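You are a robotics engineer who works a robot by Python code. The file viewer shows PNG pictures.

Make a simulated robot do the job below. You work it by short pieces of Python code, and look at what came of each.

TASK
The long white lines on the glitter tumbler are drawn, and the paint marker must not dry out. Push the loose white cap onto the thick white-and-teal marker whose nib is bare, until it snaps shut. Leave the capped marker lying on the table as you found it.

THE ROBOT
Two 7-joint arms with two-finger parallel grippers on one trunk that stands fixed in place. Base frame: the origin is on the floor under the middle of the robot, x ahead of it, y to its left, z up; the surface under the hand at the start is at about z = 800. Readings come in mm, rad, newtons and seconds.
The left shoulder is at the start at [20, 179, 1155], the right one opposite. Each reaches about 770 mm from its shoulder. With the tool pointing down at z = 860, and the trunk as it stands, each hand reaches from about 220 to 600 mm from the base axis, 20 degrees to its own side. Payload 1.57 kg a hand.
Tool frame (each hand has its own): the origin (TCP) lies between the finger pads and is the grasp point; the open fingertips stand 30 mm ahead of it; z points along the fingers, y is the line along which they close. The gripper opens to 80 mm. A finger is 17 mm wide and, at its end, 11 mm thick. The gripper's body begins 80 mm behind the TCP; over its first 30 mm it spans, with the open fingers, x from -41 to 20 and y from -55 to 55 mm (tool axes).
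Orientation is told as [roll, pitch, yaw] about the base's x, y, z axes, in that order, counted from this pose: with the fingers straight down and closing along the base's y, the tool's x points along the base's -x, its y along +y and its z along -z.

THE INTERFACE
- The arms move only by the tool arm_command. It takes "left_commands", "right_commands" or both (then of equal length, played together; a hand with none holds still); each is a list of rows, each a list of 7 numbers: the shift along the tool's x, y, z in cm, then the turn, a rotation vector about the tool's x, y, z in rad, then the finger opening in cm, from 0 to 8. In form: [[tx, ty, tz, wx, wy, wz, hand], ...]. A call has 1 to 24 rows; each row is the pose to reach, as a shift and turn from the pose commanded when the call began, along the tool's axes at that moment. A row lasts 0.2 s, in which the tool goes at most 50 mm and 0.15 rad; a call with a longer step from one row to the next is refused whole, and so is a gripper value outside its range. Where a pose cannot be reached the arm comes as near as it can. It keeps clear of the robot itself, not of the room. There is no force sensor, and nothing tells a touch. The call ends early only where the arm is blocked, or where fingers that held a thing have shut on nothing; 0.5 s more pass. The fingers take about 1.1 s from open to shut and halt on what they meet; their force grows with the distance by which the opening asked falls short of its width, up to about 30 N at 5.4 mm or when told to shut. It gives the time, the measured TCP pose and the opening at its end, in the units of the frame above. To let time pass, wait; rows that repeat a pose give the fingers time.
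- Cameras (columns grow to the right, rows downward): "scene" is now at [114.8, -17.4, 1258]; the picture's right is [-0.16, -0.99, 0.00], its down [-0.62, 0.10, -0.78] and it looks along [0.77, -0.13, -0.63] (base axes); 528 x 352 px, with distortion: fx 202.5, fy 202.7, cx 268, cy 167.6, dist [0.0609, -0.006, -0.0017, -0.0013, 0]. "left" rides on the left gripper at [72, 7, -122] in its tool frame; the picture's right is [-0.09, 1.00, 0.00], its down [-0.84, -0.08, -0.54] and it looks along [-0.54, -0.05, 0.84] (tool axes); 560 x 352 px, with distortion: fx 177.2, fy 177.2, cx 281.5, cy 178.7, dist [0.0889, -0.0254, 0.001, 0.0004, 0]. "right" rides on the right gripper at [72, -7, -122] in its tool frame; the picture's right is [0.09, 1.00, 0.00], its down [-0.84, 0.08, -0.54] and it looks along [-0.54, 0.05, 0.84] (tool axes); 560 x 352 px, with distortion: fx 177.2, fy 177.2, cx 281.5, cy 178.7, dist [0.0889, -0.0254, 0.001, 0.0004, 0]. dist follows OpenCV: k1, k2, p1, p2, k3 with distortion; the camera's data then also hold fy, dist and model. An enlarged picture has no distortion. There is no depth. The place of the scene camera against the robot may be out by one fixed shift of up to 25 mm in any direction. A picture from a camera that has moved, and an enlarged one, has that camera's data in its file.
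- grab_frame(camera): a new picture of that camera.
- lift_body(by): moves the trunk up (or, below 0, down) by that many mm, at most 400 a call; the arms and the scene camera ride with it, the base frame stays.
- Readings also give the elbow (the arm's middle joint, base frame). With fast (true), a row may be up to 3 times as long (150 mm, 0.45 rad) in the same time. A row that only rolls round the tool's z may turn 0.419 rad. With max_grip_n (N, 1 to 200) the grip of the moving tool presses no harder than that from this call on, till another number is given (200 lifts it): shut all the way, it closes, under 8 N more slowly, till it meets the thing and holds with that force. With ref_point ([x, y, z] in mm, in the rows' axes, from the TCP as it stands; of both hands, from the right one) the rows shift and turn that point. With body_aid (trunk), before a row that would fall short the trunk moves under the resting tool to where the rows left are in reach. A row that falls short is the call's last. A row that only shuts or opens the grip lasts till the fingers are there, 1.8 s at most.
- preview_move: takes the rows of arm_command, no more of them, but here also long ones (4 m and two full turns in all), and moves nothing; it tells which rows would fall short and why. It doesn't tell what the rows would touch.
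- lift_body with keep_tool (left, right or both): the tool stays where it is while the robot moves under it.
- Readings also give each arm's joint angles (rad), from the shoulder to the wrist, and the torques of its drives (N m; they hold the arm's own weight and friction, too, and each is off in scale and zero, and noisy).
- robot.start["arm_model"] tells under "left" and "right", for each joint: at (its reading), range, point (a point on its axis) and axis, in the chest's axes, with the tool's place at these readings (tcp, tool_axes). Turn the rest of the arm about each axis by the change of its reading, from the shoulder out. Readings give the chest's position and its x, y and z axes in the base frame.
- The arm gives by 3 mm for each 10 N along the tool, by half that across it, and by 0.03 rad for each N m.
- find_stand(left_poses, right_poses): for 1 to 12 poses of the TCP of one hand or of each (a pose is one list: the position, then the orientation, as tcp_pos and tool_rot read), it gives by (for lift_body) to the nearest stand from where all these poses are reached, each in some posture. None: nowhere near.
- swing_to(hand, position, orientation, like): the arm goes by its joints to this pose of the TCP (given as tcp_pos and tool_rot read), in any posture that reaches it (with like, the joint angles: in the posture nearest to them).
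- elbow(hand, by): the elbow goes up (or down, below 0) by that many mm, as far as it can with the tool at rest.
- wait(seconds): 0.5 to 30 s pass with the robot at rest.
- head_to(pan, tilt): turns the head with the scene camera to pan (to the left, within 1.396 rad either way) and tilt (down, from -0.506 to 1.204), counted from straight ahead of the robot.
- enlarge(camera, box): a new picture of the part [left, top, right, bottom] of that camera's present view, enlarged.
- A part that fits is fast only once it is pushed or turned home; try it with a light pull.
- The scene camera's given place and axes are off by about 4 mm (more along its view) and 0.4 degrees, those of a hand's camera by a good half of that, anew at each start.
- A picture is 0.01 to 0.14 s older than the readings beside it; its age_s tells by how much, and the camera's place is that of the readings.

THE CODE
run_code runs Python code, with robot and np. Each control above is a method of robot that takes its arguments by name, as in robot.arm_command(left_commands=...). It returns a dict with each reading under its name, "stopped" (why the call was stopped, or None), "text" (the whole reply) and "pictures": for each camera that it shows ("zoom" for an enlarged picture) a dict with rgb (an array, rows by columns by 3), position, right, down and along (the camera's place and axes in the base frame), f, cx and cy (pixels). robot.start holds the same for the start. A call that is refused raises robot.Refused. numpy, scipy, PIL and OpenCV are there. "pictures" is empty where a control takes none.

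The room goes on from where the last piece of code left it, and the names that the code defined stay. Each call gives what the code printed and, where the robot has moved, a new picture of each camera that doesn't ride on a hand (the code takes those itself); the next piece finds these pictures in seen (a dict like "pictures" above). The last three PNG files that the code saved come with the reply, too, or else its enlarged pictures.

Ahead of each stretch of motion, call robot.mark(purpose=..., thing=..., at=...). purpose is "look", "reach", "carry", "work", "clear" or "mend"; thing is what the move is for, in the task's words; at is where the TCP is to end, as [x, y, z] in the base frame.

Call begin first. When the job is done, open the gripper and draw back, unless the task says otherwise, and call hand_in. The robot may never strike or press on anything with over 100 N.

Request:
begin()

```text
The code runs in /workdir/runs/start0.
t: 0.0
left_tcp_pos: [506.6, 198.9, 996.9]
left_tool_rot: [0.0, -0.001, 0.001]
left_finger_gap: 80.0
left_joint angles: [1.304, 0.52, -0.864, 1.243, 1.131, -2.011, 0.539]
left_joint torques: [13.89, 0.56, 3.92, 1.61, 0.16, 0.11, -0.04]
left_elbow: [282.0, 305.1, 1105.2]
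right_tcp_pos: [434.5, -154.6, 1016.2]
right_tool_rot: [-0.001, -0.001, -0.001]
right_finger_gap: 80.0
right_joint angles: [1.456, 0.684, -1.168, 1.649, -1.637, 1.906, -2.206]
right_joint torques: [11.6, 0.69, 5.37, 1.16, 0.08, 0.02, -0.01]
right_elbow: [263.0, -343.6, 1138.9]
trunk travel left (down, up): [-208.0, 362.0]
chest position: [0.3, -0.8, 1154.9]
chest axes: [[1.0, -0.0002, 0.0], [0.0002, 1.0, 0.0], [0.0, 0.0, 1.0]]
head pan, tilt: [-0.164, 0.677]
at 0 s; pictures: scene
```

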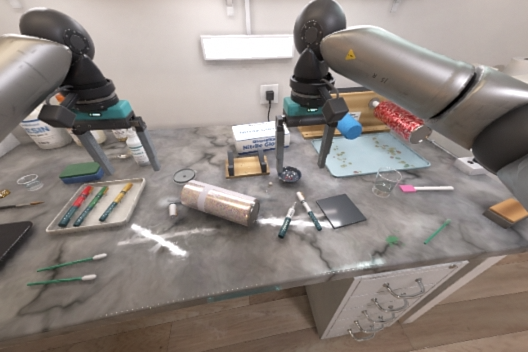

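```python
from PIL import Image
import cv2
def save(p,name,s=1):
    im=Image.fromarray(p['rgb'])
    if s!=1: im=im.resize((int(im.width*s),int(im.height*s)),Image.LANCZOS)
    im.save(name)
print(robot.start.keys())
print(robot.start['arm_model'])
z1=robot.enlarge(camera='scene',box=[255,175,345,250])['pictures']['zoom']; save(z1,'z1.png')
z2=robot.enlarge(camera='scene',box=[140,165,230,240])['pictures']['zoom']; save(z2,'z2.png')
s0=robot.grab_frame(camera='scene')['pictures']['scene']; save(s0,'s0.png',2.5)
for z in (z1,z2,s0): print({k:(v if k!='rgb' else v.shape) for k,v in z.items()})
```

```text
dict_keys(['stopped', 'text', 't', 'left_tcp_pos', 'left_tool_rot', 'left_finger_gap', 'left_joint angles', 'left_joint torques', 'left_elbow', 'right_tcp_pos', 'right_tool_rot', 'right_finger_gap', 'right_joint angles', 'right_joint torques', 'right_elbow', 'trunk travel left (down, up)', 'chest position', 'chest axes', 'head pan, tilt', 'pictures', 'arm_model'])
{'left': {'at': [1.30463, 0.51941, -0.86446, 1.2425, 1.13028, -2.0101, 0.53948], 'range': [[-1.15192, 2.96706], [-0.40143, 2.56563], [-2.56563, 2.56563], [0.03491, 2.51327], [-2.86234, 2.86234], [-2.00713, 2.00713], [-3.00197, 3.00197]], 'point': [[20.0, 113.2, 0.0], [20.0, 179.2, 0.0], [93.2, 222.6, -19.9], [279.0, 305.1, -51.6], [363.4, 284.4, -25.9], [505.3, 199.4, 51.8], [505.3, 199.4, -3.2]], 'axis': [[0.0, -1.0, 0.0], [0.2631, 0.0, 0.9648], [-0.8375, -0.4964, 0.2284], [0.1108, -0.5635, -0.8187], [-0.7765, 0.465, -0.4251], [-0.5138, -0.8579, 0.0001], [0.0001, 0.0, 1.0]], 'slides': [False, False, False, False, False, False, False], 'tcp': [505.3, 199.4, -158.2], 'tool_axes': [[-1.0, 0.0001, 0.0001], [0.0001, 1.0, 0.0], [-0.0001, 0.0, -1.0]]}, 'right': {'at': [1.45613, 0.68434, -1.16728, 1.64864, -1.63782,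 1.90677, -2.2061], 'range': [[-1.15192, 2.96706], [-0.40143, 2.56563], [-2.56563, 2.56563], [0.03491, 2.51327], [-2.86234, 2.86234], [-2.00713, 2.00713], [-3.00197, 3.00197]], 'point': [[20.0, -113.2, 0.0], [20.0, -179.2, 0.0], [87.2, -234.4, -7.8], [261.8, -343.1, -16.7], [333.1, -294.0, 9.9], [435.6, -155.2, 70.1], [435.6, -155.2, 15.1]], 'axis': [[0.0, -1.0, 0.0], [-0.1145, 0.0, -0.9934], [0.7698, -0.6321, -0.0887], [-0.1413, -0.3043, 0.942], [0.5608, 0.7596, 0.3295], [-0.8045, 0.5939, 0.0001], [-0.0002, -0.0001, -1.0]], 'slides': [False, False, False, False, False, False, False], 'tcp': [435.6, -155.2, -139.9], 'tool_axes': [[-1.0, 0.0005, 0.0002], [0.0005, 1.0, -0.0001], [-0.0002, -0.0001, -1.0]]}}
{'position': array([ 114.8,  -17.4, 1258. ]), 'right': array([-0.1639, -0.9865,  0.    ]), 'down': array([-0.6177,  0.1027, -0.7797]), 'along': array([ 0.7691, -0.1278, -0.6262]), 'f': 965.9, 'cx': 112.7, 'cy': -35.4, 'age_s': 0.05, 'rgb': (354, 528, 3)}
{'position': array([ 114.8,  -17.4, 1258. ]), 'right': array([-0.1639, -0.9865,  0.    ]), 'down': array([-0.6177,  0.1027, -0.7797]), 'along': array([ 0.7691, -0.1278, -0.6262]), 'f': 964.8, 'cx': 651.0, 'cy': 12.3, 'age_s': 0.05, 'rgb': (354, 528, 3)}
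{'position': array([ 114.8,  -17.4, 1258. ]), 'right': array([-0.1639, -0.9865,  0.    ]), 'down': array([-0.6177,  0.1027, -0.7797]), 'along': array([ 0.7691, -0.1278, -0.6262]), 'f': 202.5, 'cx': 268.0, 'cy': 167.6, 'fy': 202.7, 'dist': array([ 0.0609, -0.006 , -0.0017, -0.0013,  0.    ]), 'model': 'radial', 'age_s': 0.05, 'rgb': (352, 528, 3)}
at 0 s; pictures: z1.png, z2.png, s0.png
```

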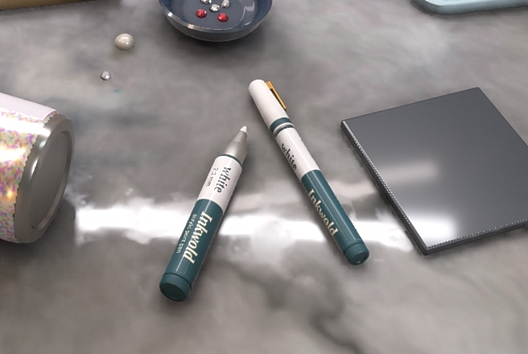

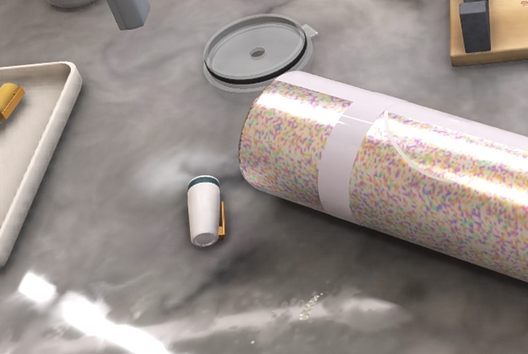

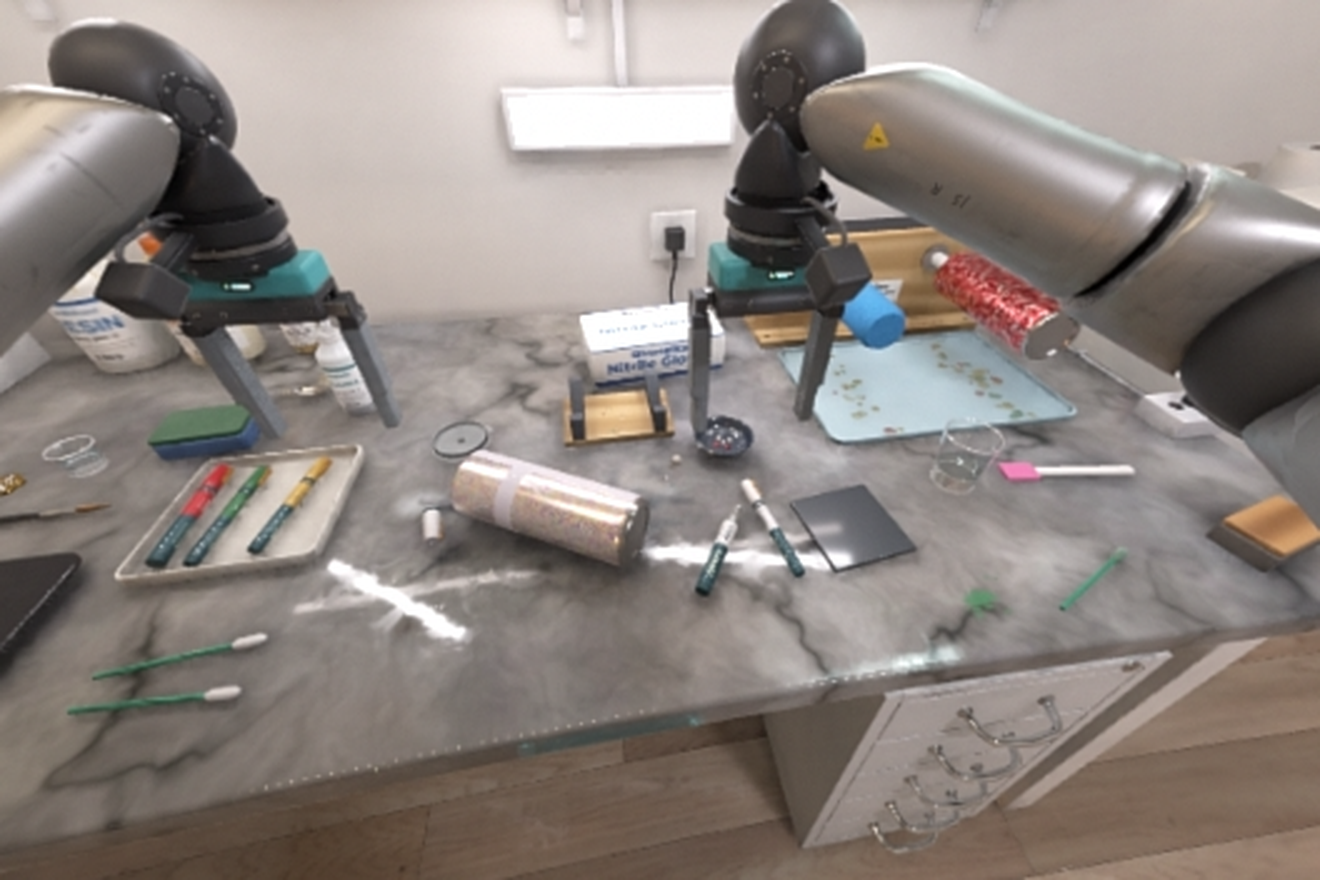

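```python
l0=robot.grab_frame(camera='left')['pictures']['left']; save(l0,'l0.png',2)
r0=robot.grab_frame(camera='right')['pictures']['right']; save(r0,'r0.png',2)
z3=robot.enlarge(camera='scene',box=[153,195,193,225])['pictures']['zoom']; save(z3,'z3.png',2)
for z in (l0,r0,z3): print({k:(v if k!='rgb' else v.shape) for k,v in z.items()})
```

```text
{'position': array([ 433.2,  205.7, 1118.5]), 'right': array([0.0916, 0.9958, 0.0014]), 'down': array([ 0.8377, -0.0778,  0.5407]), 'along': array([ 0.5385, -0.0483, -0.8413]), 'f': 177.2, 'cx': 281.5, 'cy': 178.7, 'fy': 177.2, 'dist': array([ 0.0889, -0.0254,  0.001 ,  0.0004,  0.    ]), 'model': 'radial', 'age_s': 0.041, 'rgb': (352, 560, 3)}
{'position': array([ 362.6, -162.9, 1137.8]), 'right': array([-0.0914,  0.9958, -0.0015]), 'down': array([0.8365, 0.0776, 0.5425]), 'along': array([ 0.5404,  0.0483, -0.84  ]), 'f': 177.2, 'cx': 281.5, 'cy': 178.7, 'fy': 177.2, 'dist': array([ 0.0889, -0.0254,  0.001 ,  0.0004,  0.    ]), 'model': 'radial', 'age_s': 0.044, 'rgb': (352, 560, 3)}
{'position': array([ 114.8,  -17.4, 1258. ]), 'right': array([-0.1639, -0.9865,  0.    ]), 'down': array([-0.6177,  0.1027, -0.7797]), 'along': array([ 0.7691, -0.1278, -0.6262]), 'f': 2413.4, 'cx': 1375.8, 'cy': -321.2, 'age_s': 0.05, 'rgb': (354, 528, 3)}
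at 0 s; pictures: l0.png, r0.png, z3.png
```

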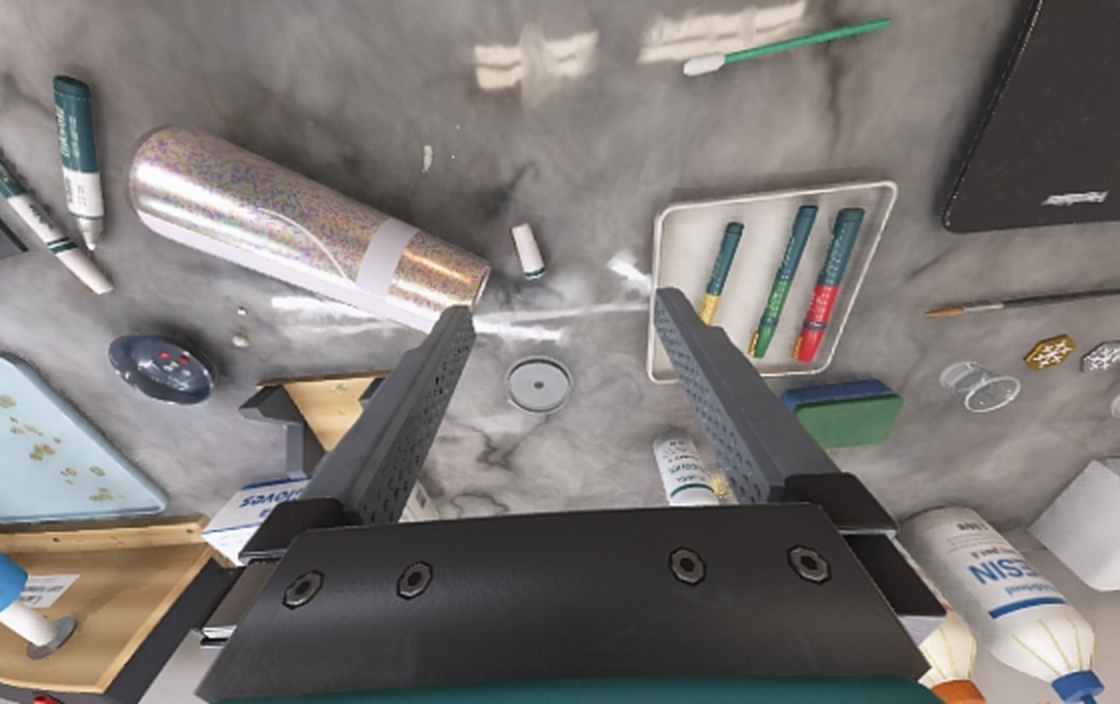

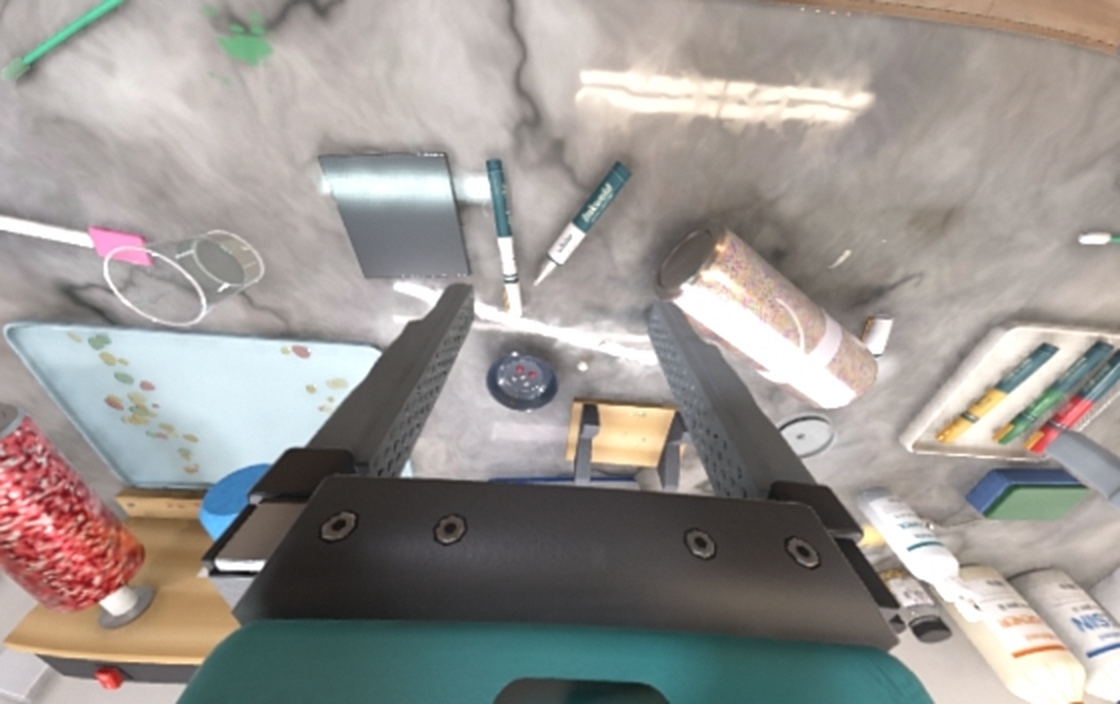

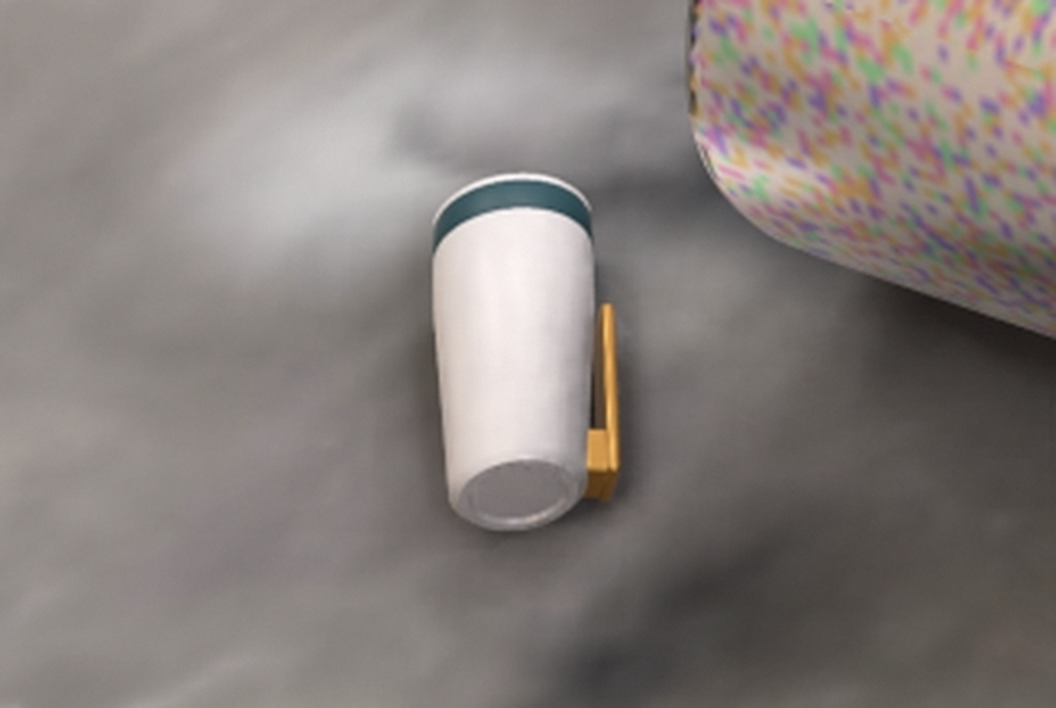

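```python
def zoom(cam,box,name=None,s=2):
    z=robot.enlarge(camera=cam,box=[int(v) for v in box])['pictures']['zoom']
    if name: save(z,name,s)
    return z
def info(z): print({k:(v if k!='rgb' else v.shape) for k,v in z.items()})
zl=zoom('left',[234,105,294,145],'zl.png'); info(zl)
zr=zoom('right',[408,147,468,187],'zr.png'); info(zr)
zrm=zoom('right',[232,72,352,152],'zrm.png'); info(zrm)
```

```text
{'position': array([ 433.2,  205.7, 1118.5]), 'right': array([0.0916, 0.9958, 0.0014]), 'down': array([ 0.8377, -0.0778,  0.5407]), 'along': array([ 0.5385, -0.0483, -0.8413]), 'f': 1577.1, 'cx': 434.1, 'cy': 647.2, 'age_s': 0.041, 'rgb': (350, 560, 3)}
{'position': array([ 362.6, -162.9, 1137.8]), 'right': array([-0.0914,  0.9958, -0.0015]), 'down': array([0.8365, 0.0776, 0.5425]), 'along': array([ 0.5404,  0.0483, -0.84  ]), 'f': 1610.2, 'cx': -1070.3, 'cy': 278.1, 'age_s': 0.044, 'rgb': (350, 560, 3)}
{'position': array([ 362.6, -162.9, 1137.8]), 'right': array([-0.0914,  0.9958, -0.0015]), 'down': array([0.8365, 0.0776, 0.5425]), 'along': array([ 0.5404,  0.0483, -0.84  ]), 'f': 798.6, 'cx': 234.0, 'cy': 468.4, 'age_s': 0.044, 'rgb': (350, 560, 3)}
at 0 s; pictures: zl.png, zr.png, zrm.png
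```

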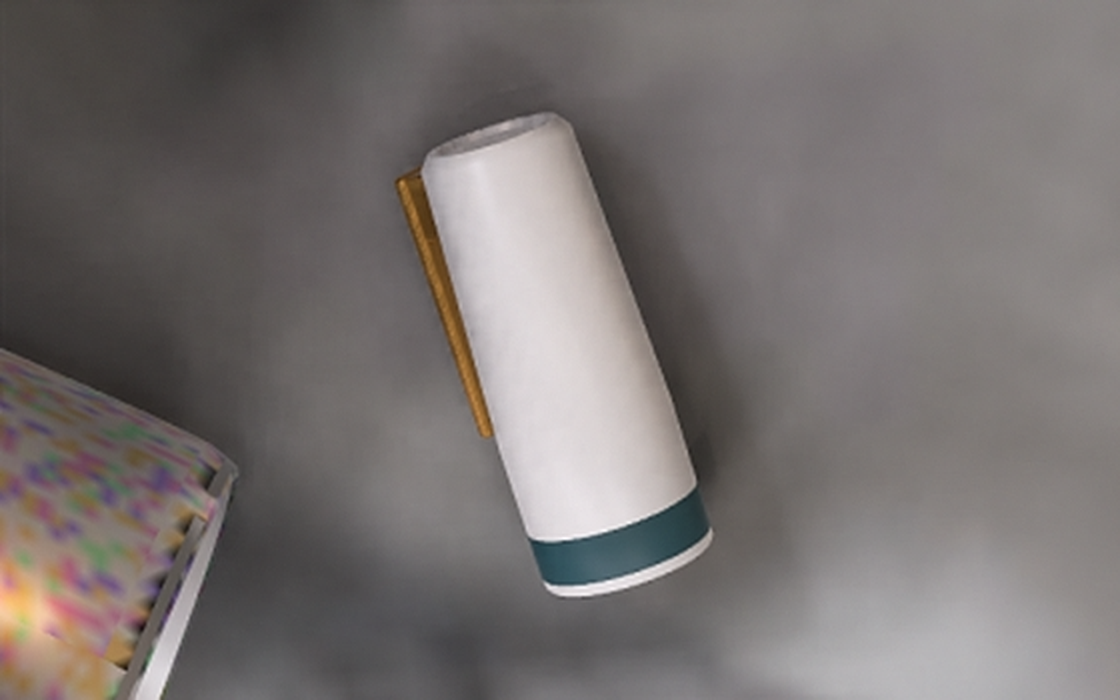

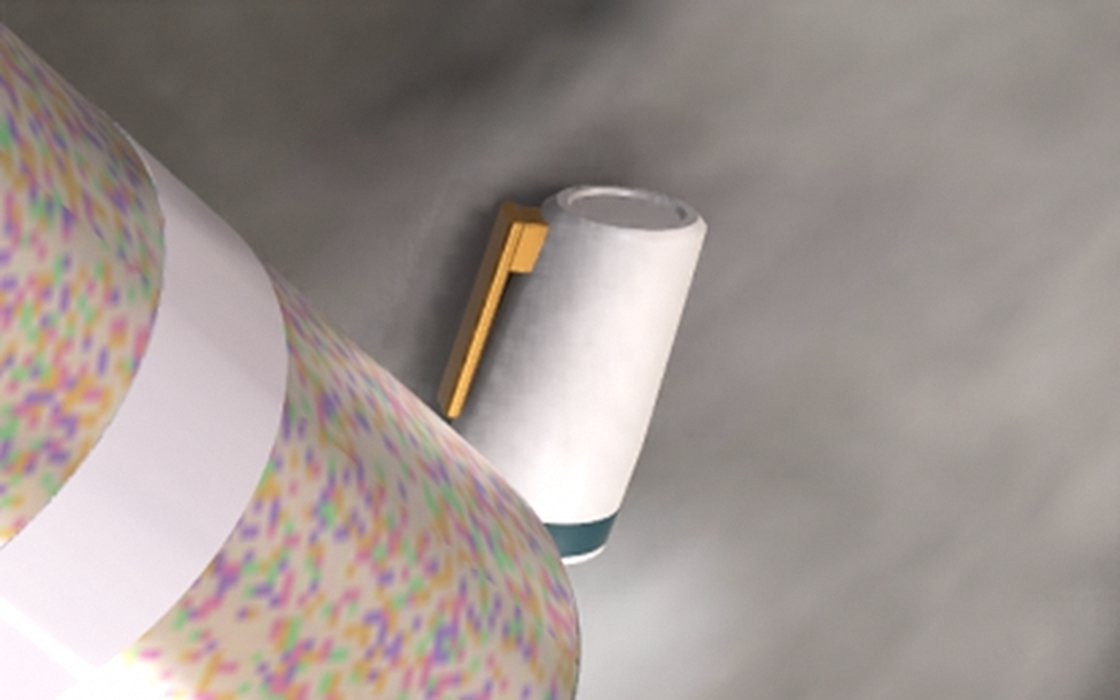

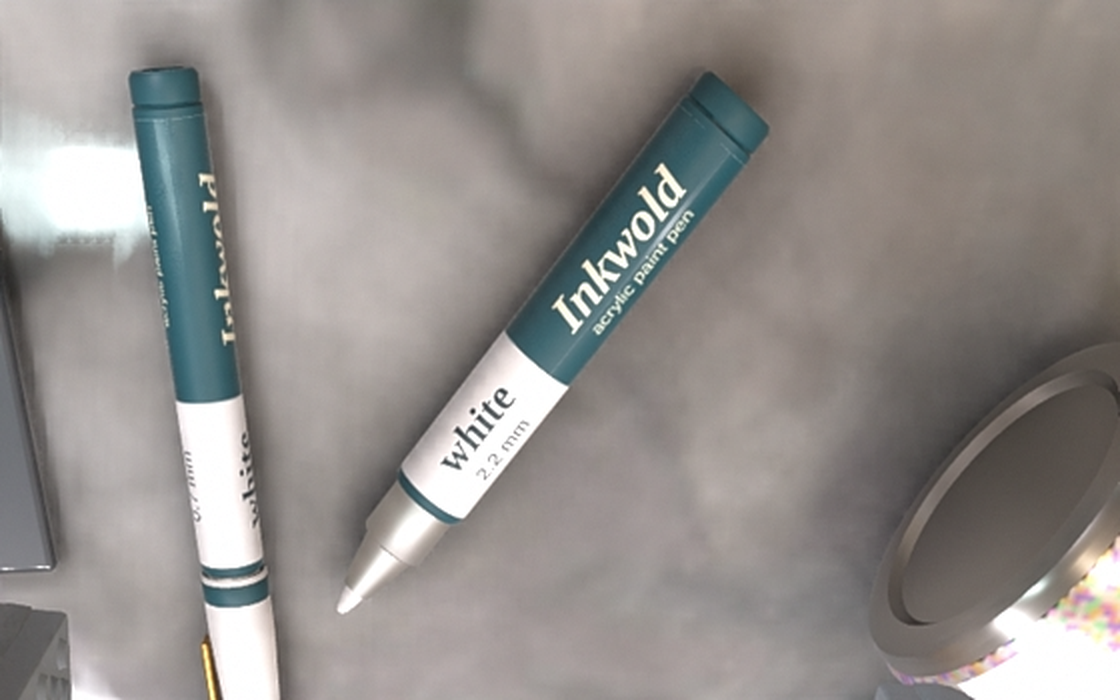

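```python
zlm=zoom('left',[0,30,110,135],'zlm.png'); info(zlm)
zsm=zoom('scene',[255,196,321,242],'zsm.png'); info(zsm)
def ray(p,u,v,s=2):
    # u,v in picture saved with scale s
    u=(u+0.5)/s-0.5; v=(v+0.5)/s-0.5
    if 'dist' in p and p.get('dist') is not None:
        K=np.array([[p['f'],0,p['cx']],[0,p.get('fy',p['f']),p['cy']],[0,0,1]])
        x,y=cv2.undistortPoints(np.array([[[u,v]]],float),K,np.array(p['dist']))[0,0]
    else:
        x=(u-p['cx'])/p['f']; y=(v-p['cy'])/p['f']
    d=p['along']+x*p['right']+y*p['down']
    return np.array(p['position'],float),d/np.linalg.norm(d)
def tri(*rays):
    A=np.zeros((3,3));b=np.zeros(3)
    for o,d in rays:
        M=np.eye(3)-np.outer(d,d);A+=M;b+=M@o
    X=np.linalg.solve(A,b)
    return X,[round(float(np.linalg.norm(np.cross(X-o,d))),2) for o,d in rays]
def onz(r,z):
    o,d=r; return o+d*(z-o[2])/d[2]
def proj(p,X,s=2):
    X=np.atleast_2d(X)-p['position']
    x=X@p['right']/(X@p['along']);y=X@p['down']/(X@p['along'])
    if p.get('dist') is not None:
        k1,k2,p1,p2,k3=p['dist'];r2=x*x+y*y;g=1+k1*r2+k2*r2*r2
        x,y=x*g+2*p1*x*y+p2*(r2+2*x*x),y*g+p1*(r2+2*y*y)+2*p2*x*y
    return np.c_[(x*p['f']+p['cx']+.5)*s-.5,(y*p.get('fy',p['f'])+p['cy']+.5)*s-.5]
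np.set_printoptions(precision=3,suppress=True,linewidth=150)
print('cap closed end',tri(ray(zl,492,134),ray(zr,626,207)),tri(ray(zl,492,134),ray(zr,626,207),ray(z3,519,494)))
print('clip tip',tri(ray(zl,486,436),ray(zr,453,417)),tri(ray(zl,486,436),ray(zr,453,417),ray(z3,607,305)))
```

```text
{'position': array([ 433.2,  205.7, 1118.5]), 'right': array([0.0916, 0.9958, 0.0014]), 'down': array([ 0.8377, -0.0778,  0.5407]), 'along': array([ 0.5385, -0.0483, -0.8413]), 'f': 599.1, 'cx': 1011.5, 'cy': 488.3, 'age_s': 0.041, 'rgb': (350, 560, 3)}
{'position': array([ 114.8,  -17.4, 1258. ]), 'right': array([-0.1639, -0.9865,  0.    ]), 'down': array([-0.6177,  0.1027, -0.7797]), 'along': array([ 0.7691, -0.1278, -0.6262]), 'f': 1573.1, 'cx': 109.0, 'cy': -219.5, 'age_s': 0.05, 'rgb': (354, 528, 3)}
cap closed end (array([498.391, 164.446, 808.631]), [0.1, 0.1]) (array([498.027, 168.504, 811.64 ]), [3.66, 5.02, 7.86])
clip tip (array([526.719, 159.397, 808.695]), [0.25, 0.25]) (array([526.153, 163.659, 811.22 ]), [3.89, 4.88, 7.95])
at 0 s; pictures: zlm.png, zsm.png
```

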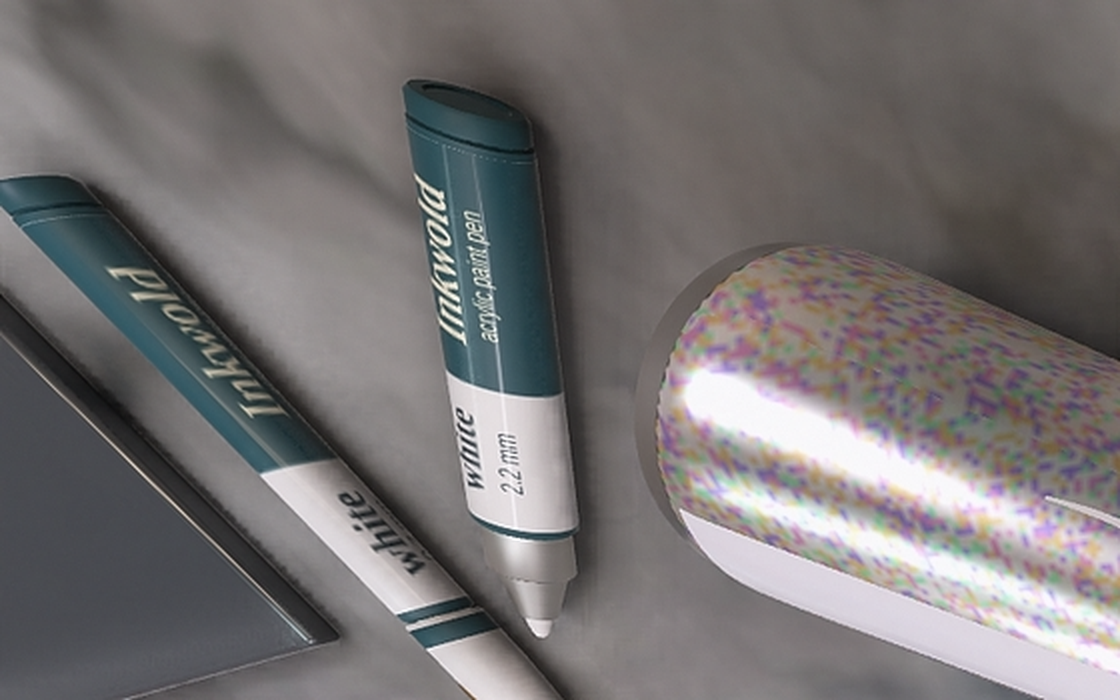

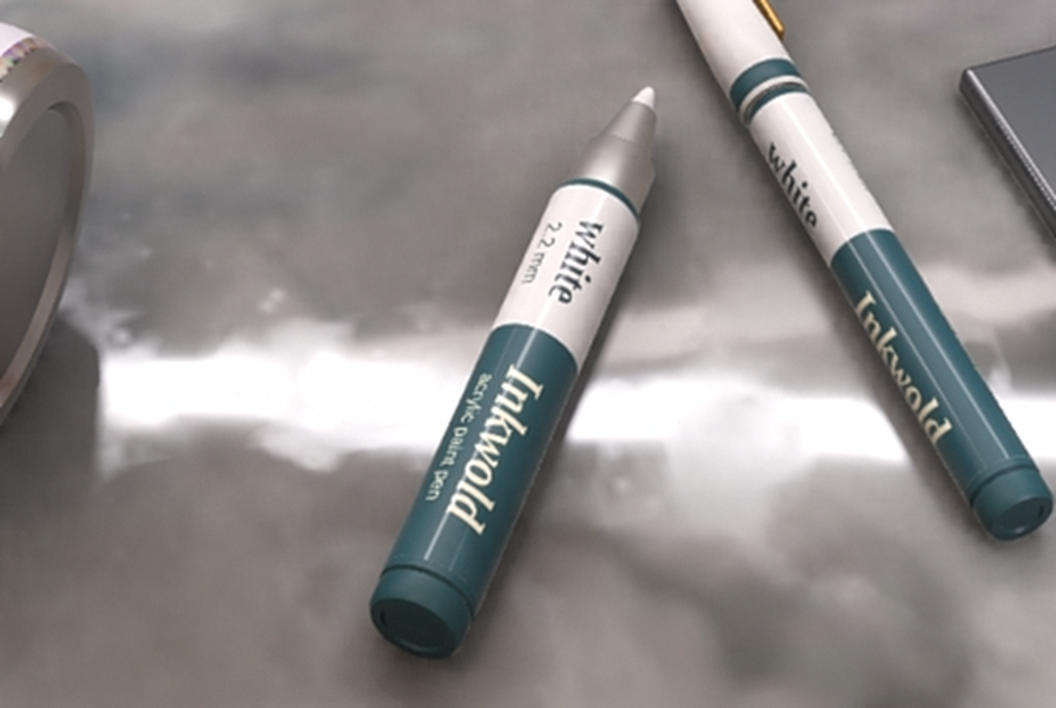

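```python
nib,e=tri(ray(zlm,542,637),ray(zrm,340,612)); print('nib',nib,e)
tail,e=tri(ray(zlm,468,101),ray(zrm,739,97)); print('tail',tail,e)
ce=tri(ray(zl,492,134),ray(zr,626,207))[0]; ct=tri(ray(zl,486,436),ray(zr,453,417))[0]
from scipy.optimize import least_squares
obs=[(nib,ray(zsm,650,87)),(tail,ray(zsm,414,628)),(ce,ray(z3,519,494)),(ct,ray(z3,607,305))]
f=lambda s:np.concatenate([np.cross(X-o-s,d) for X,(o,d) in obs])
r=least_squares(f,np.zeros(3)); print(r.x,r.fun)
print('len',np.linalg.norm(nib-tail),'yaw',np.degrees(np.arctan2(*(nib-tail)[[1,0]])))
Z=809.5
for n,a,b in [('teal/white',(507,333),(569,386)),('shoulder',(398,474),(461,522)),('tail',(686,95),(751,155)),('collar top',(398,481),(450,527)),('collar end',(366,522),(416,567))]:
    A=onz(ray(zrm,*a),Z);B=onz(ray(zrm,*b),Z);print(n,(A+B)/2,np.linalg.norm(A-B), np.linalg.norm((A+B)/2-tail))
for n,a,b in [('mouth',(545,587),(713,535)),('band',(527,538),(697,484)),('closed',(421,168),(573,125))]:
    A=onz(ray(zl,*a),Z);B=onz(ray(zl,*b),Z);print(n,(A+B)/2,np.linalg.norm(A-B))
print('clip',onz(ray(zl,397,181),808),onz(ray(zl,484,436),808))
print('tumbler corner',onz(ray(zl,238,472),838), onz(ray(l0,475,320),838),onz(ray(l0,165,125),838))
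print('thin marker', onz(ray(r0,494,160),808), onz(ray(r0,516,316),808))
```

```text
nib [ 490.888 -179.073  813.759] [0.36, 0.36]
tail [ 386.317 -111.845  812.439] [0.82, 0.82]
[ -7.016 -15.806   4.481] [-0.022  1.037 -0.356  0.561  0.684  0.227  0.06  -1.089 -0.422  0.024 -0.589 -0.228]
len 124.32355646520378 yaw -32.736598028957175
teal/white [ 436.709 -142.707  809.5  ] 16.124707277905625 59.164853014427614
shoulder [ 466.372 -161.967  809.5  ] 16.41606020567394 94.49670657123895
tail [ 392.25  -114.393  809.5  ] 16.189594332808248 7.09464209550391
collar top [ 467.734 -163.02   809.5  ] 14.42793668984443 96.20954631831296
collar end [ 477.014 -169.3    809.5  ] 14.190347269822956 107.40438570481413
mouth [540.753 171.836 809.5  ] 18.0755265866127
band [535.447 170.823 809.5  ] 18.177577285241238
closed [499.482 164.808 809.5  ] 15.101080131014703
clip [502.06  154.651 808.   ] [527.169 159.043 808.   ]
tumbler corner [519.303 140.868 838.   ] [566.293 116.09  838.   ] [416.171 -43.625 838.   ]
thin marker [ 392.277 -216.503  808.   ] [ 528.245 -197.203  808.   ]
at 0 s; pictures: none, as the robot has not moved
```

```python
SH=r.x.copy()
zt=zoom('left',[205,105,295,170],'zt.png'); info(zt)
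zts=zoom('scene',[160,172,226,220],'zts.png'); info(zts)
zf=zoom('scene',[255,105,355,185],'zf.png'); info(zf)
```

```text
{'position': array([ 433.2,  205.7, 1118.5]), 'right': array([0.092, 0.996, 0.001]), 'down': array([ 0.838, -0.078,  0.541]), 'along': array([ 0.538, -0.048, -0.841]), 'f': 967.4, 'cx': 449.0, 'cy': 397.0, 'age_s': 0.041, 'rgb': (350, 560, 3)}
{'position': array([ 114.8,  -17.4, 1258. ]), 'right': array([-0.164, -0.987,  0.   ]), 'down': array([-0.618,  0.103, -0.78 ]), 'along': array([ 0.769, -0.128, -0.626]), 'f': 1505.8, 'cx': 813.3, 'cy': -32.8, 'age_s': 0.05, 'rgb': (354, 528, 3)}
{'position': array([ 114.8,  -17.4, 1258. ]), 'right': array([-0.164, -0.987,  0.   ]), 'down': array([-0.618,  0.103, -0.78 ]), 'along': array([ 0.769, -0.128, -0.626]), 'f': 903.5, 'cx': 100.6, 'cy': 276.7, 'age_s': 0.05, 'rgb': (354, 528, 3)}
at 0 s; pictures: zt.png, zts.png, zf.png
```

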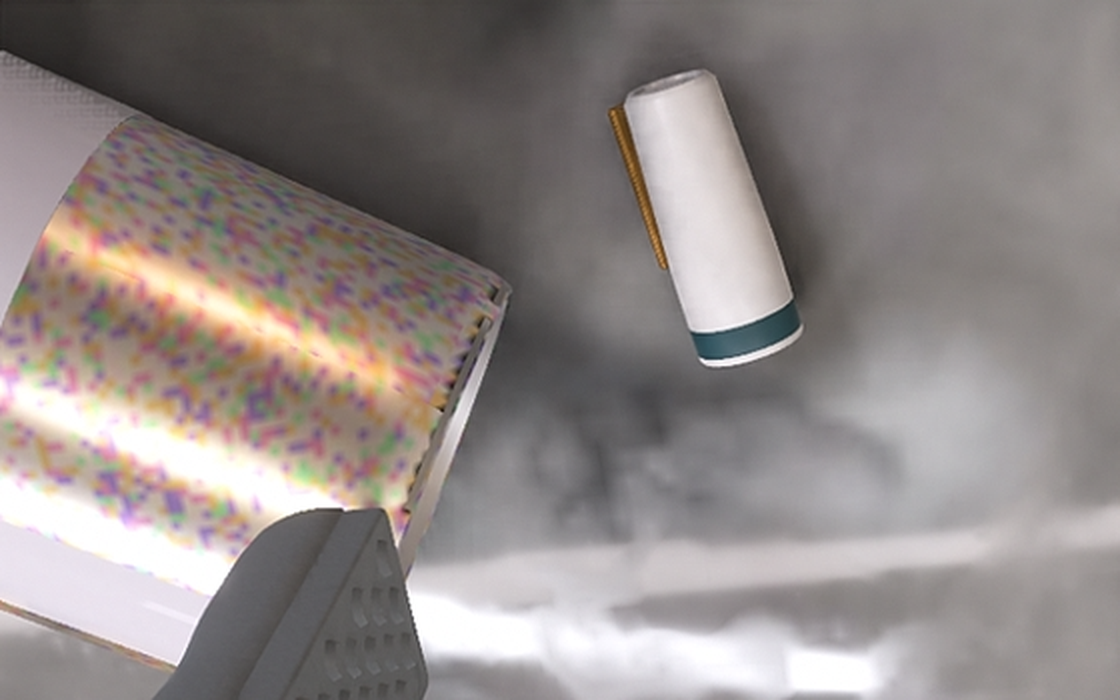

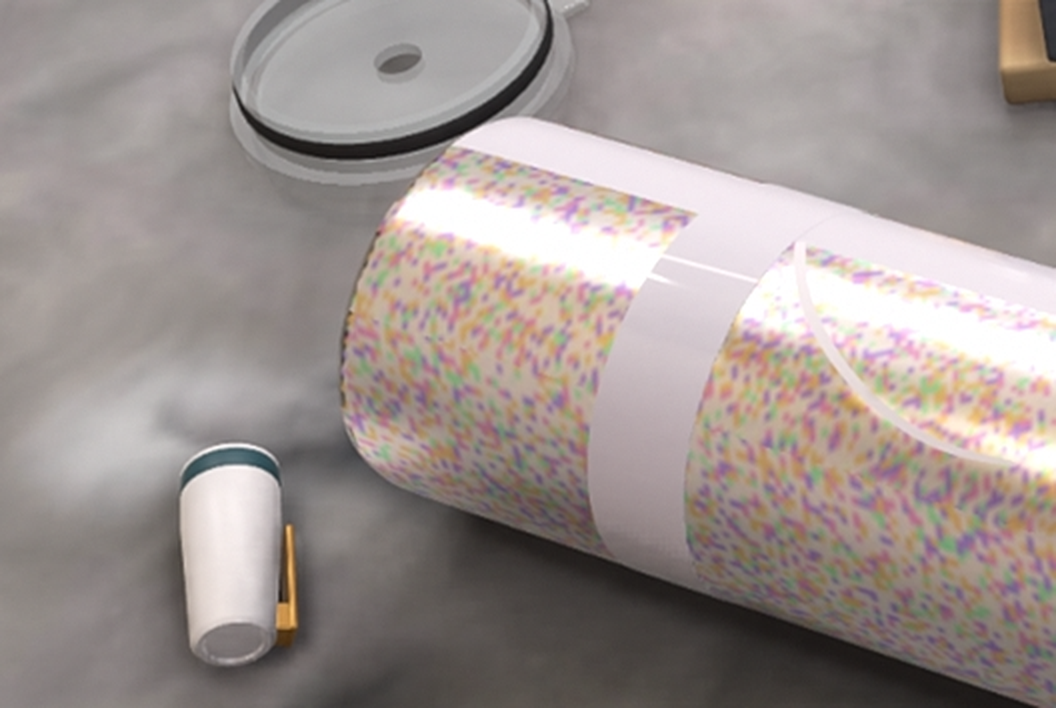

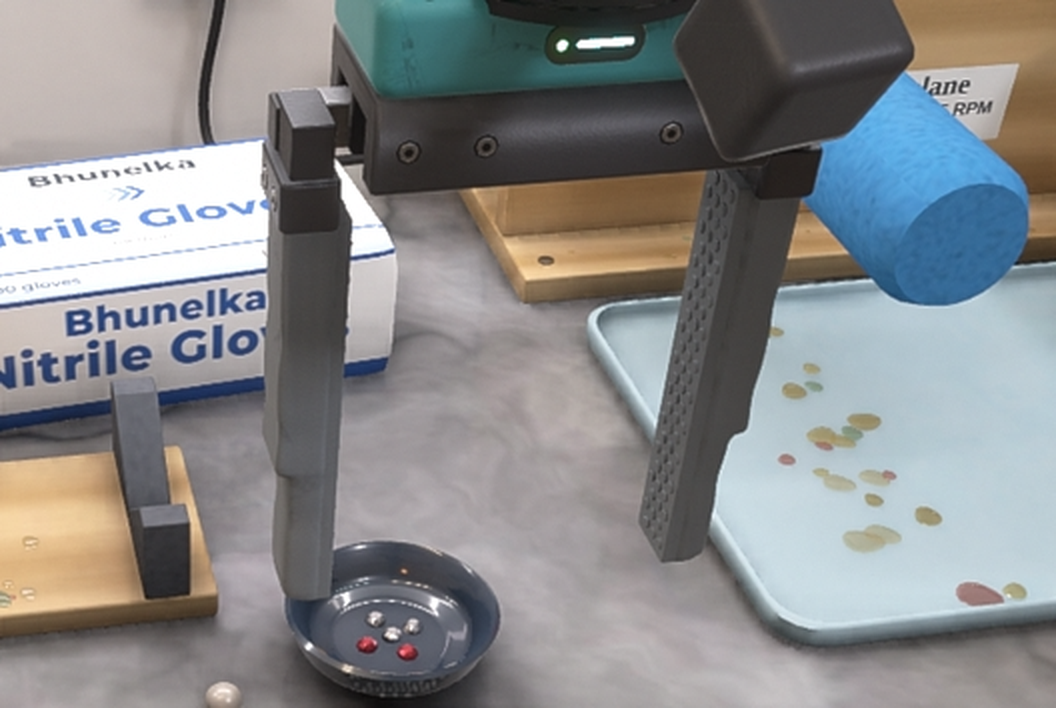

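```python
from scipy.spatial.transform import Rotation as Rot
R0=np.diag([-1.,1,-1])
def Rof(rpy): return Rot.from_euler('xyz',rpy).as_matrix()@R0
def rpyof(R): return Rot.from_matrix(R@R0).as_euler('xyz')
def pose(rd,h): return np.array(rd[h+'_tcp_pos'],float),Rof(rd[h+'_tool_rot'])
def sc(p):
    q=dict(p); q['position']=np.array(p['position'])+SH; return q
def onplane(r,P,n):
    o,d=r; return o+d*((P-o)@n)/(d@n)
pr,Rr=pose(robot.start,'right'); pl,Rl=pose(robot.start,'left')
# finger in scene zoom
for nm,uv in [('L in tip',(330,598)),('L out tip',(285,596)),('L step',(277,472)),('R in tip',(663,562)),('R out tip',(701,556)),('R step',(745,432)),('L top out',(284,234)),('L top in',(349,234))]:
    X=onplane(ray(sc(zf),*uv),pr+Rr[:,0]*8.5,Rr[:,0]); print(nm,Rr.T@(X-pr))
print('R back', Rr.T@(onplane(ray(sc(zf),640,524),pr-Rr[:,1]*40,Rr[:,1])-pr))
print('left cam finger corners',proj(zt,pl+(Rl@np.array([[8.5,-40,30],[-8.5,-40,30],[8.5,-51,30]]).T).T))
# cap
ca=np.array([np.cos(np.radians(9.7)),np.sin(np.radians(9.7)),0]); cn=np.array([-ca[1],ca[0],0])
for nm,uv in [('clip out up',(617,469)),('clip out low',(612,500)),('clip in up',(588,468)),('clip in low',(585,497))]:
    X=onplane(ray(sc(z3),*uv),ce+ca*2,ca); c=onplane(ray(sc(z3),519,494),ce,ca); print(nm,(X-c)@cn,(X-c)[2])
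for nm,uv in [('clip out up',(514,222)),('clip out low',(504,202))]:
    X=onplane(ray(zr,*uv),ce+ca*2,ca); print(nm,(X-ce)@cn,(X-ce)[2])
# rectified top view of the cap
def rect(p,O,a,b,ra,rb,res=0.06):
    A,B=np.meshgrid(np.arange(ra[0],ra[1],res),np.arange(rb[1],rb[0],-res))
    X=O+A.reshape(-1,1)*a+B.reshape(-1,1)*b
    uv=proj(p,X,1).astype(np.float32)
    im=cv2.remap(p['rgb'],uv[:,0].reshape(A.shape),uv[:,1].reshape(A.shape),cv2.INTER_CUBIC)
    return im
im=rect(zl,ce,ca,cn,(-5,50),(-16,16),0.05)
for b in (-9,9): cv2.line(im,(0,int((16-b)/.05)),(1100,int((16-b)/.05)),(255,0,0),1)
for a in range(0,46,5): cv2.line(im,(int((a+5)/.05),0),(int((a+5)/.05),640),(0,0,255),1)
Image.fromarray(im).save('rect.png')
# tumbler rim
pts=[(zt,[(510,290),(490,350),(450,470),(420,550)]),(sc(zts),[(460,138),(400,200),(360,275),(341,370),(350,440),(385,478)]),(zr,[(560,550),(578,610),(575,680)])]
def f(q):
    C=np.array([q[0],q[1],801+q[3]]);n=np.array([np.cos(q[2]),np.sin(q[2]),0]);t=np.array([-n[1],n[0],0])
    an=np.linspace(0,2*np.pi,3000);P=C+q[3]*(np.outer(np.cos(an),t)+np.outer(np.sin(an),[0,0,1]))
    o=[]
    for p,l in pts:
        for uv in l:
            O,d=ray(p,*uv); o.append(np.linalg.norm(np.cross(P-O,d),axis=1).min())
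    return o
q=least_squares(f,[552,124,1.08,37],diff_step=1e-4); print(q.x,q.fun)
n=np.array([np.cos(q.x[2]),np.sin(q.x[2])]);corner=q.x[:2]+q.x[3]*np.array([-n[1],n[0]]);print(corner,(corner-ce[:2])@ca[:2],(corner-ce[:2])@cn[:2])
```

```text
L in tip [ 8.5   37.669 30.301]
L out tip [ 8.5   48.616 28.166]
L step [ 8.5   51.479 -8.388]
R in tip [  8.5   -45.122  30.322]
R out tip [  8.5   -54.717  29.717]
R step [  8.5   -58.832  -6.581]
L top out [  8.5    51.572 -67.999]
L top in [  8.5    38.048 -66.777]
R back [  2.995 -40.     22.192]
left cam finger corners [[418.627 513.81 ]
 [461.353 687.057]
 [292.012 524.844]]
clip out up -10.180999786197386 -2.0737769413656224
clip out low -8.328403869897222 -7.02907259888093
clip in up -7.34382904941963 -0.71162153348007
clip in low -5.770469954663181 -5.396915108203757
clip out up -10.24497326942034 -1.9506621642445907
clip out low -8.173754658165517 -6.722817071475333
[552.577 123.723   1.096  36.119] [0.374 0.478 0.96  0.505 0.039 0.907 0.756 0.788 0.591 1.281 1.204 1.022 0.684]
[520.447 140.225] 17.660029134553056 -27.59119336990599
at 0 s; pictures: rect.png
```

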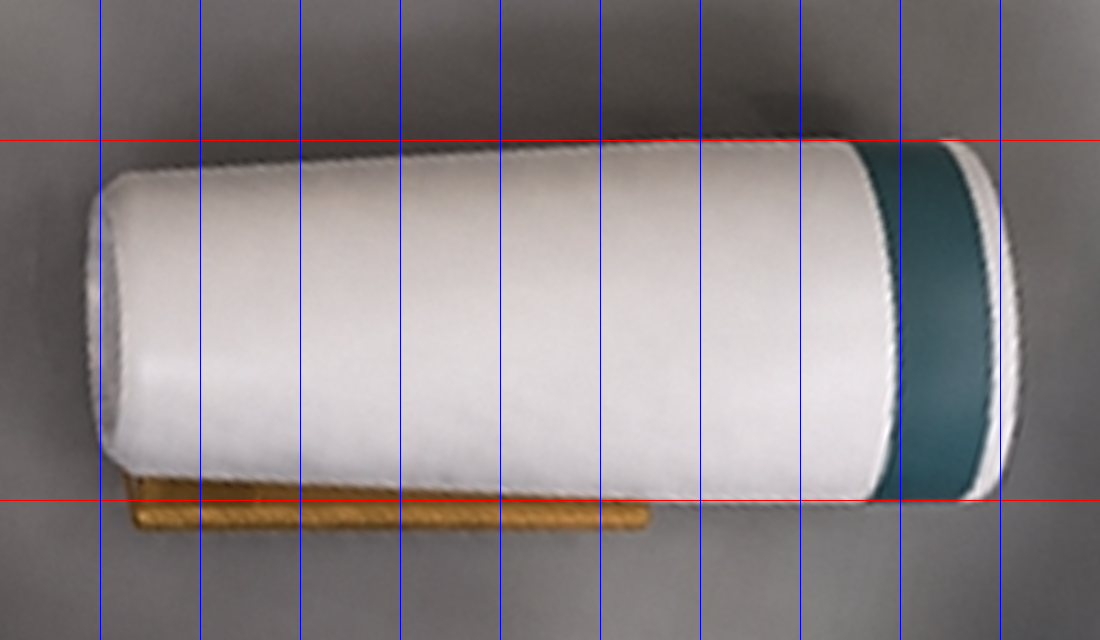

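```python
fl0=zoom('left',[215,130,365,215],'fl0.png'); fr0=zoom('right',[200,130,350,215],'fr0.png')
for p,(P,R) in ((fl0,(pl,Rl)),(fr0,(pr,Rr))):
    print(proj(p,P+(R@np.array([[8.5,-40,30],[-8.5,-40,30],[8.5,40,30],[-8.5,40,30]]).T).T))
cmd={'left':[np.array([505.5,199.1,996.7]),Rof([0,0,0]),8.0],'right':[np.array([435.2,-155.2,1015.5]),Rof([0,0,0]),8.0]}
def Ryt(yaw,tilt,roll=0): # degrees; tilt>0: fingers point ahead (along yaw)
    return Rot.from_euler('ZY',[yaw,-tilt],degrees=True).as_matrix()@R0
def row(h,P,R,g):
    P0,R0_,_=cmd[h]
    return [*(R0_.T@(P-P0)/10),*Rot.from_matrix(R0_.T@R).as_rotvec(),g]
def rows(h,L): return [[float(v) for v in row(h,*w)] for w in L]
def hd(y,e=0): 
    y=np.radians(y);e=np.radians(e);return np.array([np.cos(y)*np.cos(e),np.sin(y)*np.cos(e),np.sin(e)])
up=np.array([0,0,1.])
Gl=ce+ca*36; Gl[2]=832; RGl=Ryt(9.7,0)
RGr=Ryt(-32.7,25); gm=tail+hd(-32.7)*38; gm[2]=808.3; Gr=gm-RGr[:,2]*26.5
def plan(J,psi,el=0):
    a=hd(psi,el)
    RR=Ryt(psi,25+el); RL=Ryt(psi-180,-el)
    PR=J-a*56.5-RR[:,2]*26.5; PL=J+a*7-RL[:,2]*23
    L=[(Gl+up*65,RGl,3),(Gl,RGl,3),(Gl+up*80,RGl,1.8),((Gl+up*80+PL+a*45)/2,Ryt((9.7+psi-180)/2,0),1.8),(PL+a*45,RL,1.8),(PL,RL,1.8),(PL-a*12,RL,1.8)]
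    Rr_=[(Gr+up*60,RGr,3.5),(Gr,RGr,3.5),(Gr+up*60,RGr,1.6),((Gr+up*60+PR)/2,Ryt((psi-32.7)/2,25),1.6),(PR,RR,1.6),(PR,RR,1.6),(PR,RR,1.6)]
    return L,Rr_
for J,psi in [([430,-10,930],50),([430,-10,930],65),([400,0,930],80)]:
    L,Rr_=plan(np.array(J,float),psi)
    try: print(J,psi,robot.preview_move(left_commands=rows('left',L),right_commands=rows('right',Rr_))['text'])
    except robot.Refused as e: print('refused',e)
```

```text
[[165.458 201.578]
 [195.128 321.888]
 [822.589 144.307]
 [817.618 270.46 ]]
[[296.159 130.847]
 [300.591 258.156]
 [955.864 188.302]
 [925.258 309.647]]
[430, -10, 930] 50 every row is in reach
[430, -10, 930] 65 right hand would fall short: row 5, 6, 7 (row 5: joint 7 at its end (1 is at the shoulder); short by 5.0 mm and 0.087 rad; another posture of the arm reaches the last pose; with body_aid the robot looks for a place from which the rows are in reach)
[400, 0, 930] 80 right hand would fall short: row 5, 6, 7 (row 5: joint 7 at its end (1 is at the shoulder); short by 14.0 mm and 0.314 rad; another posture of the arm reaches the last pose; with body_aid the robot looks for a place from which the rows are in reach)
at 0 s; pictures: scene, fl0.png, fr0.png
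```

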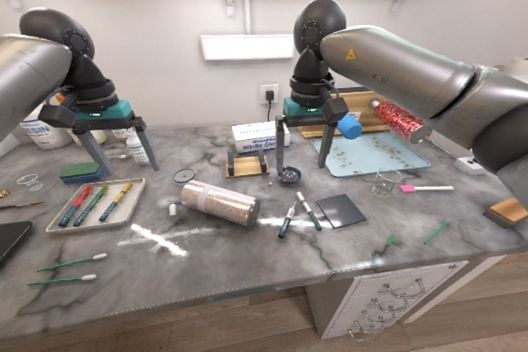

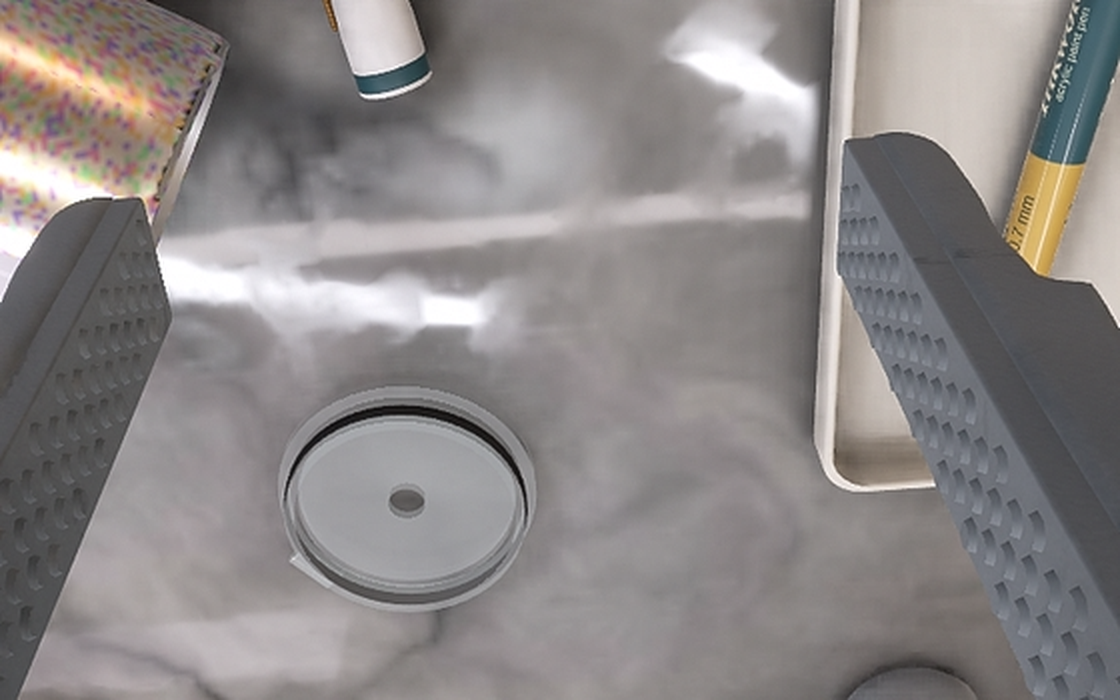

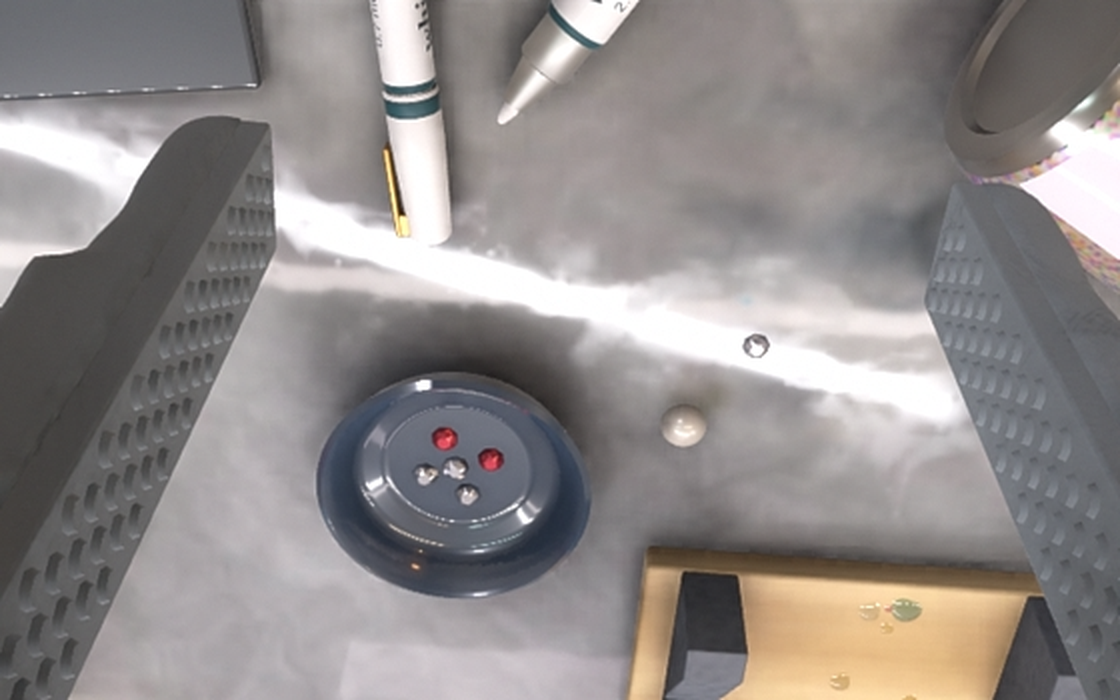

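```python
zfl=zoom('scene',[55,100,175,180],'zfl.png')
zlp=zoom('left',[50,140,150,205],'zlp.png')
zrl=zoom('right',[375,160,555,240],'zrl.png')
```

```text
at 0 s; pictures: zfl.png, zlp.png, zrl.png
```

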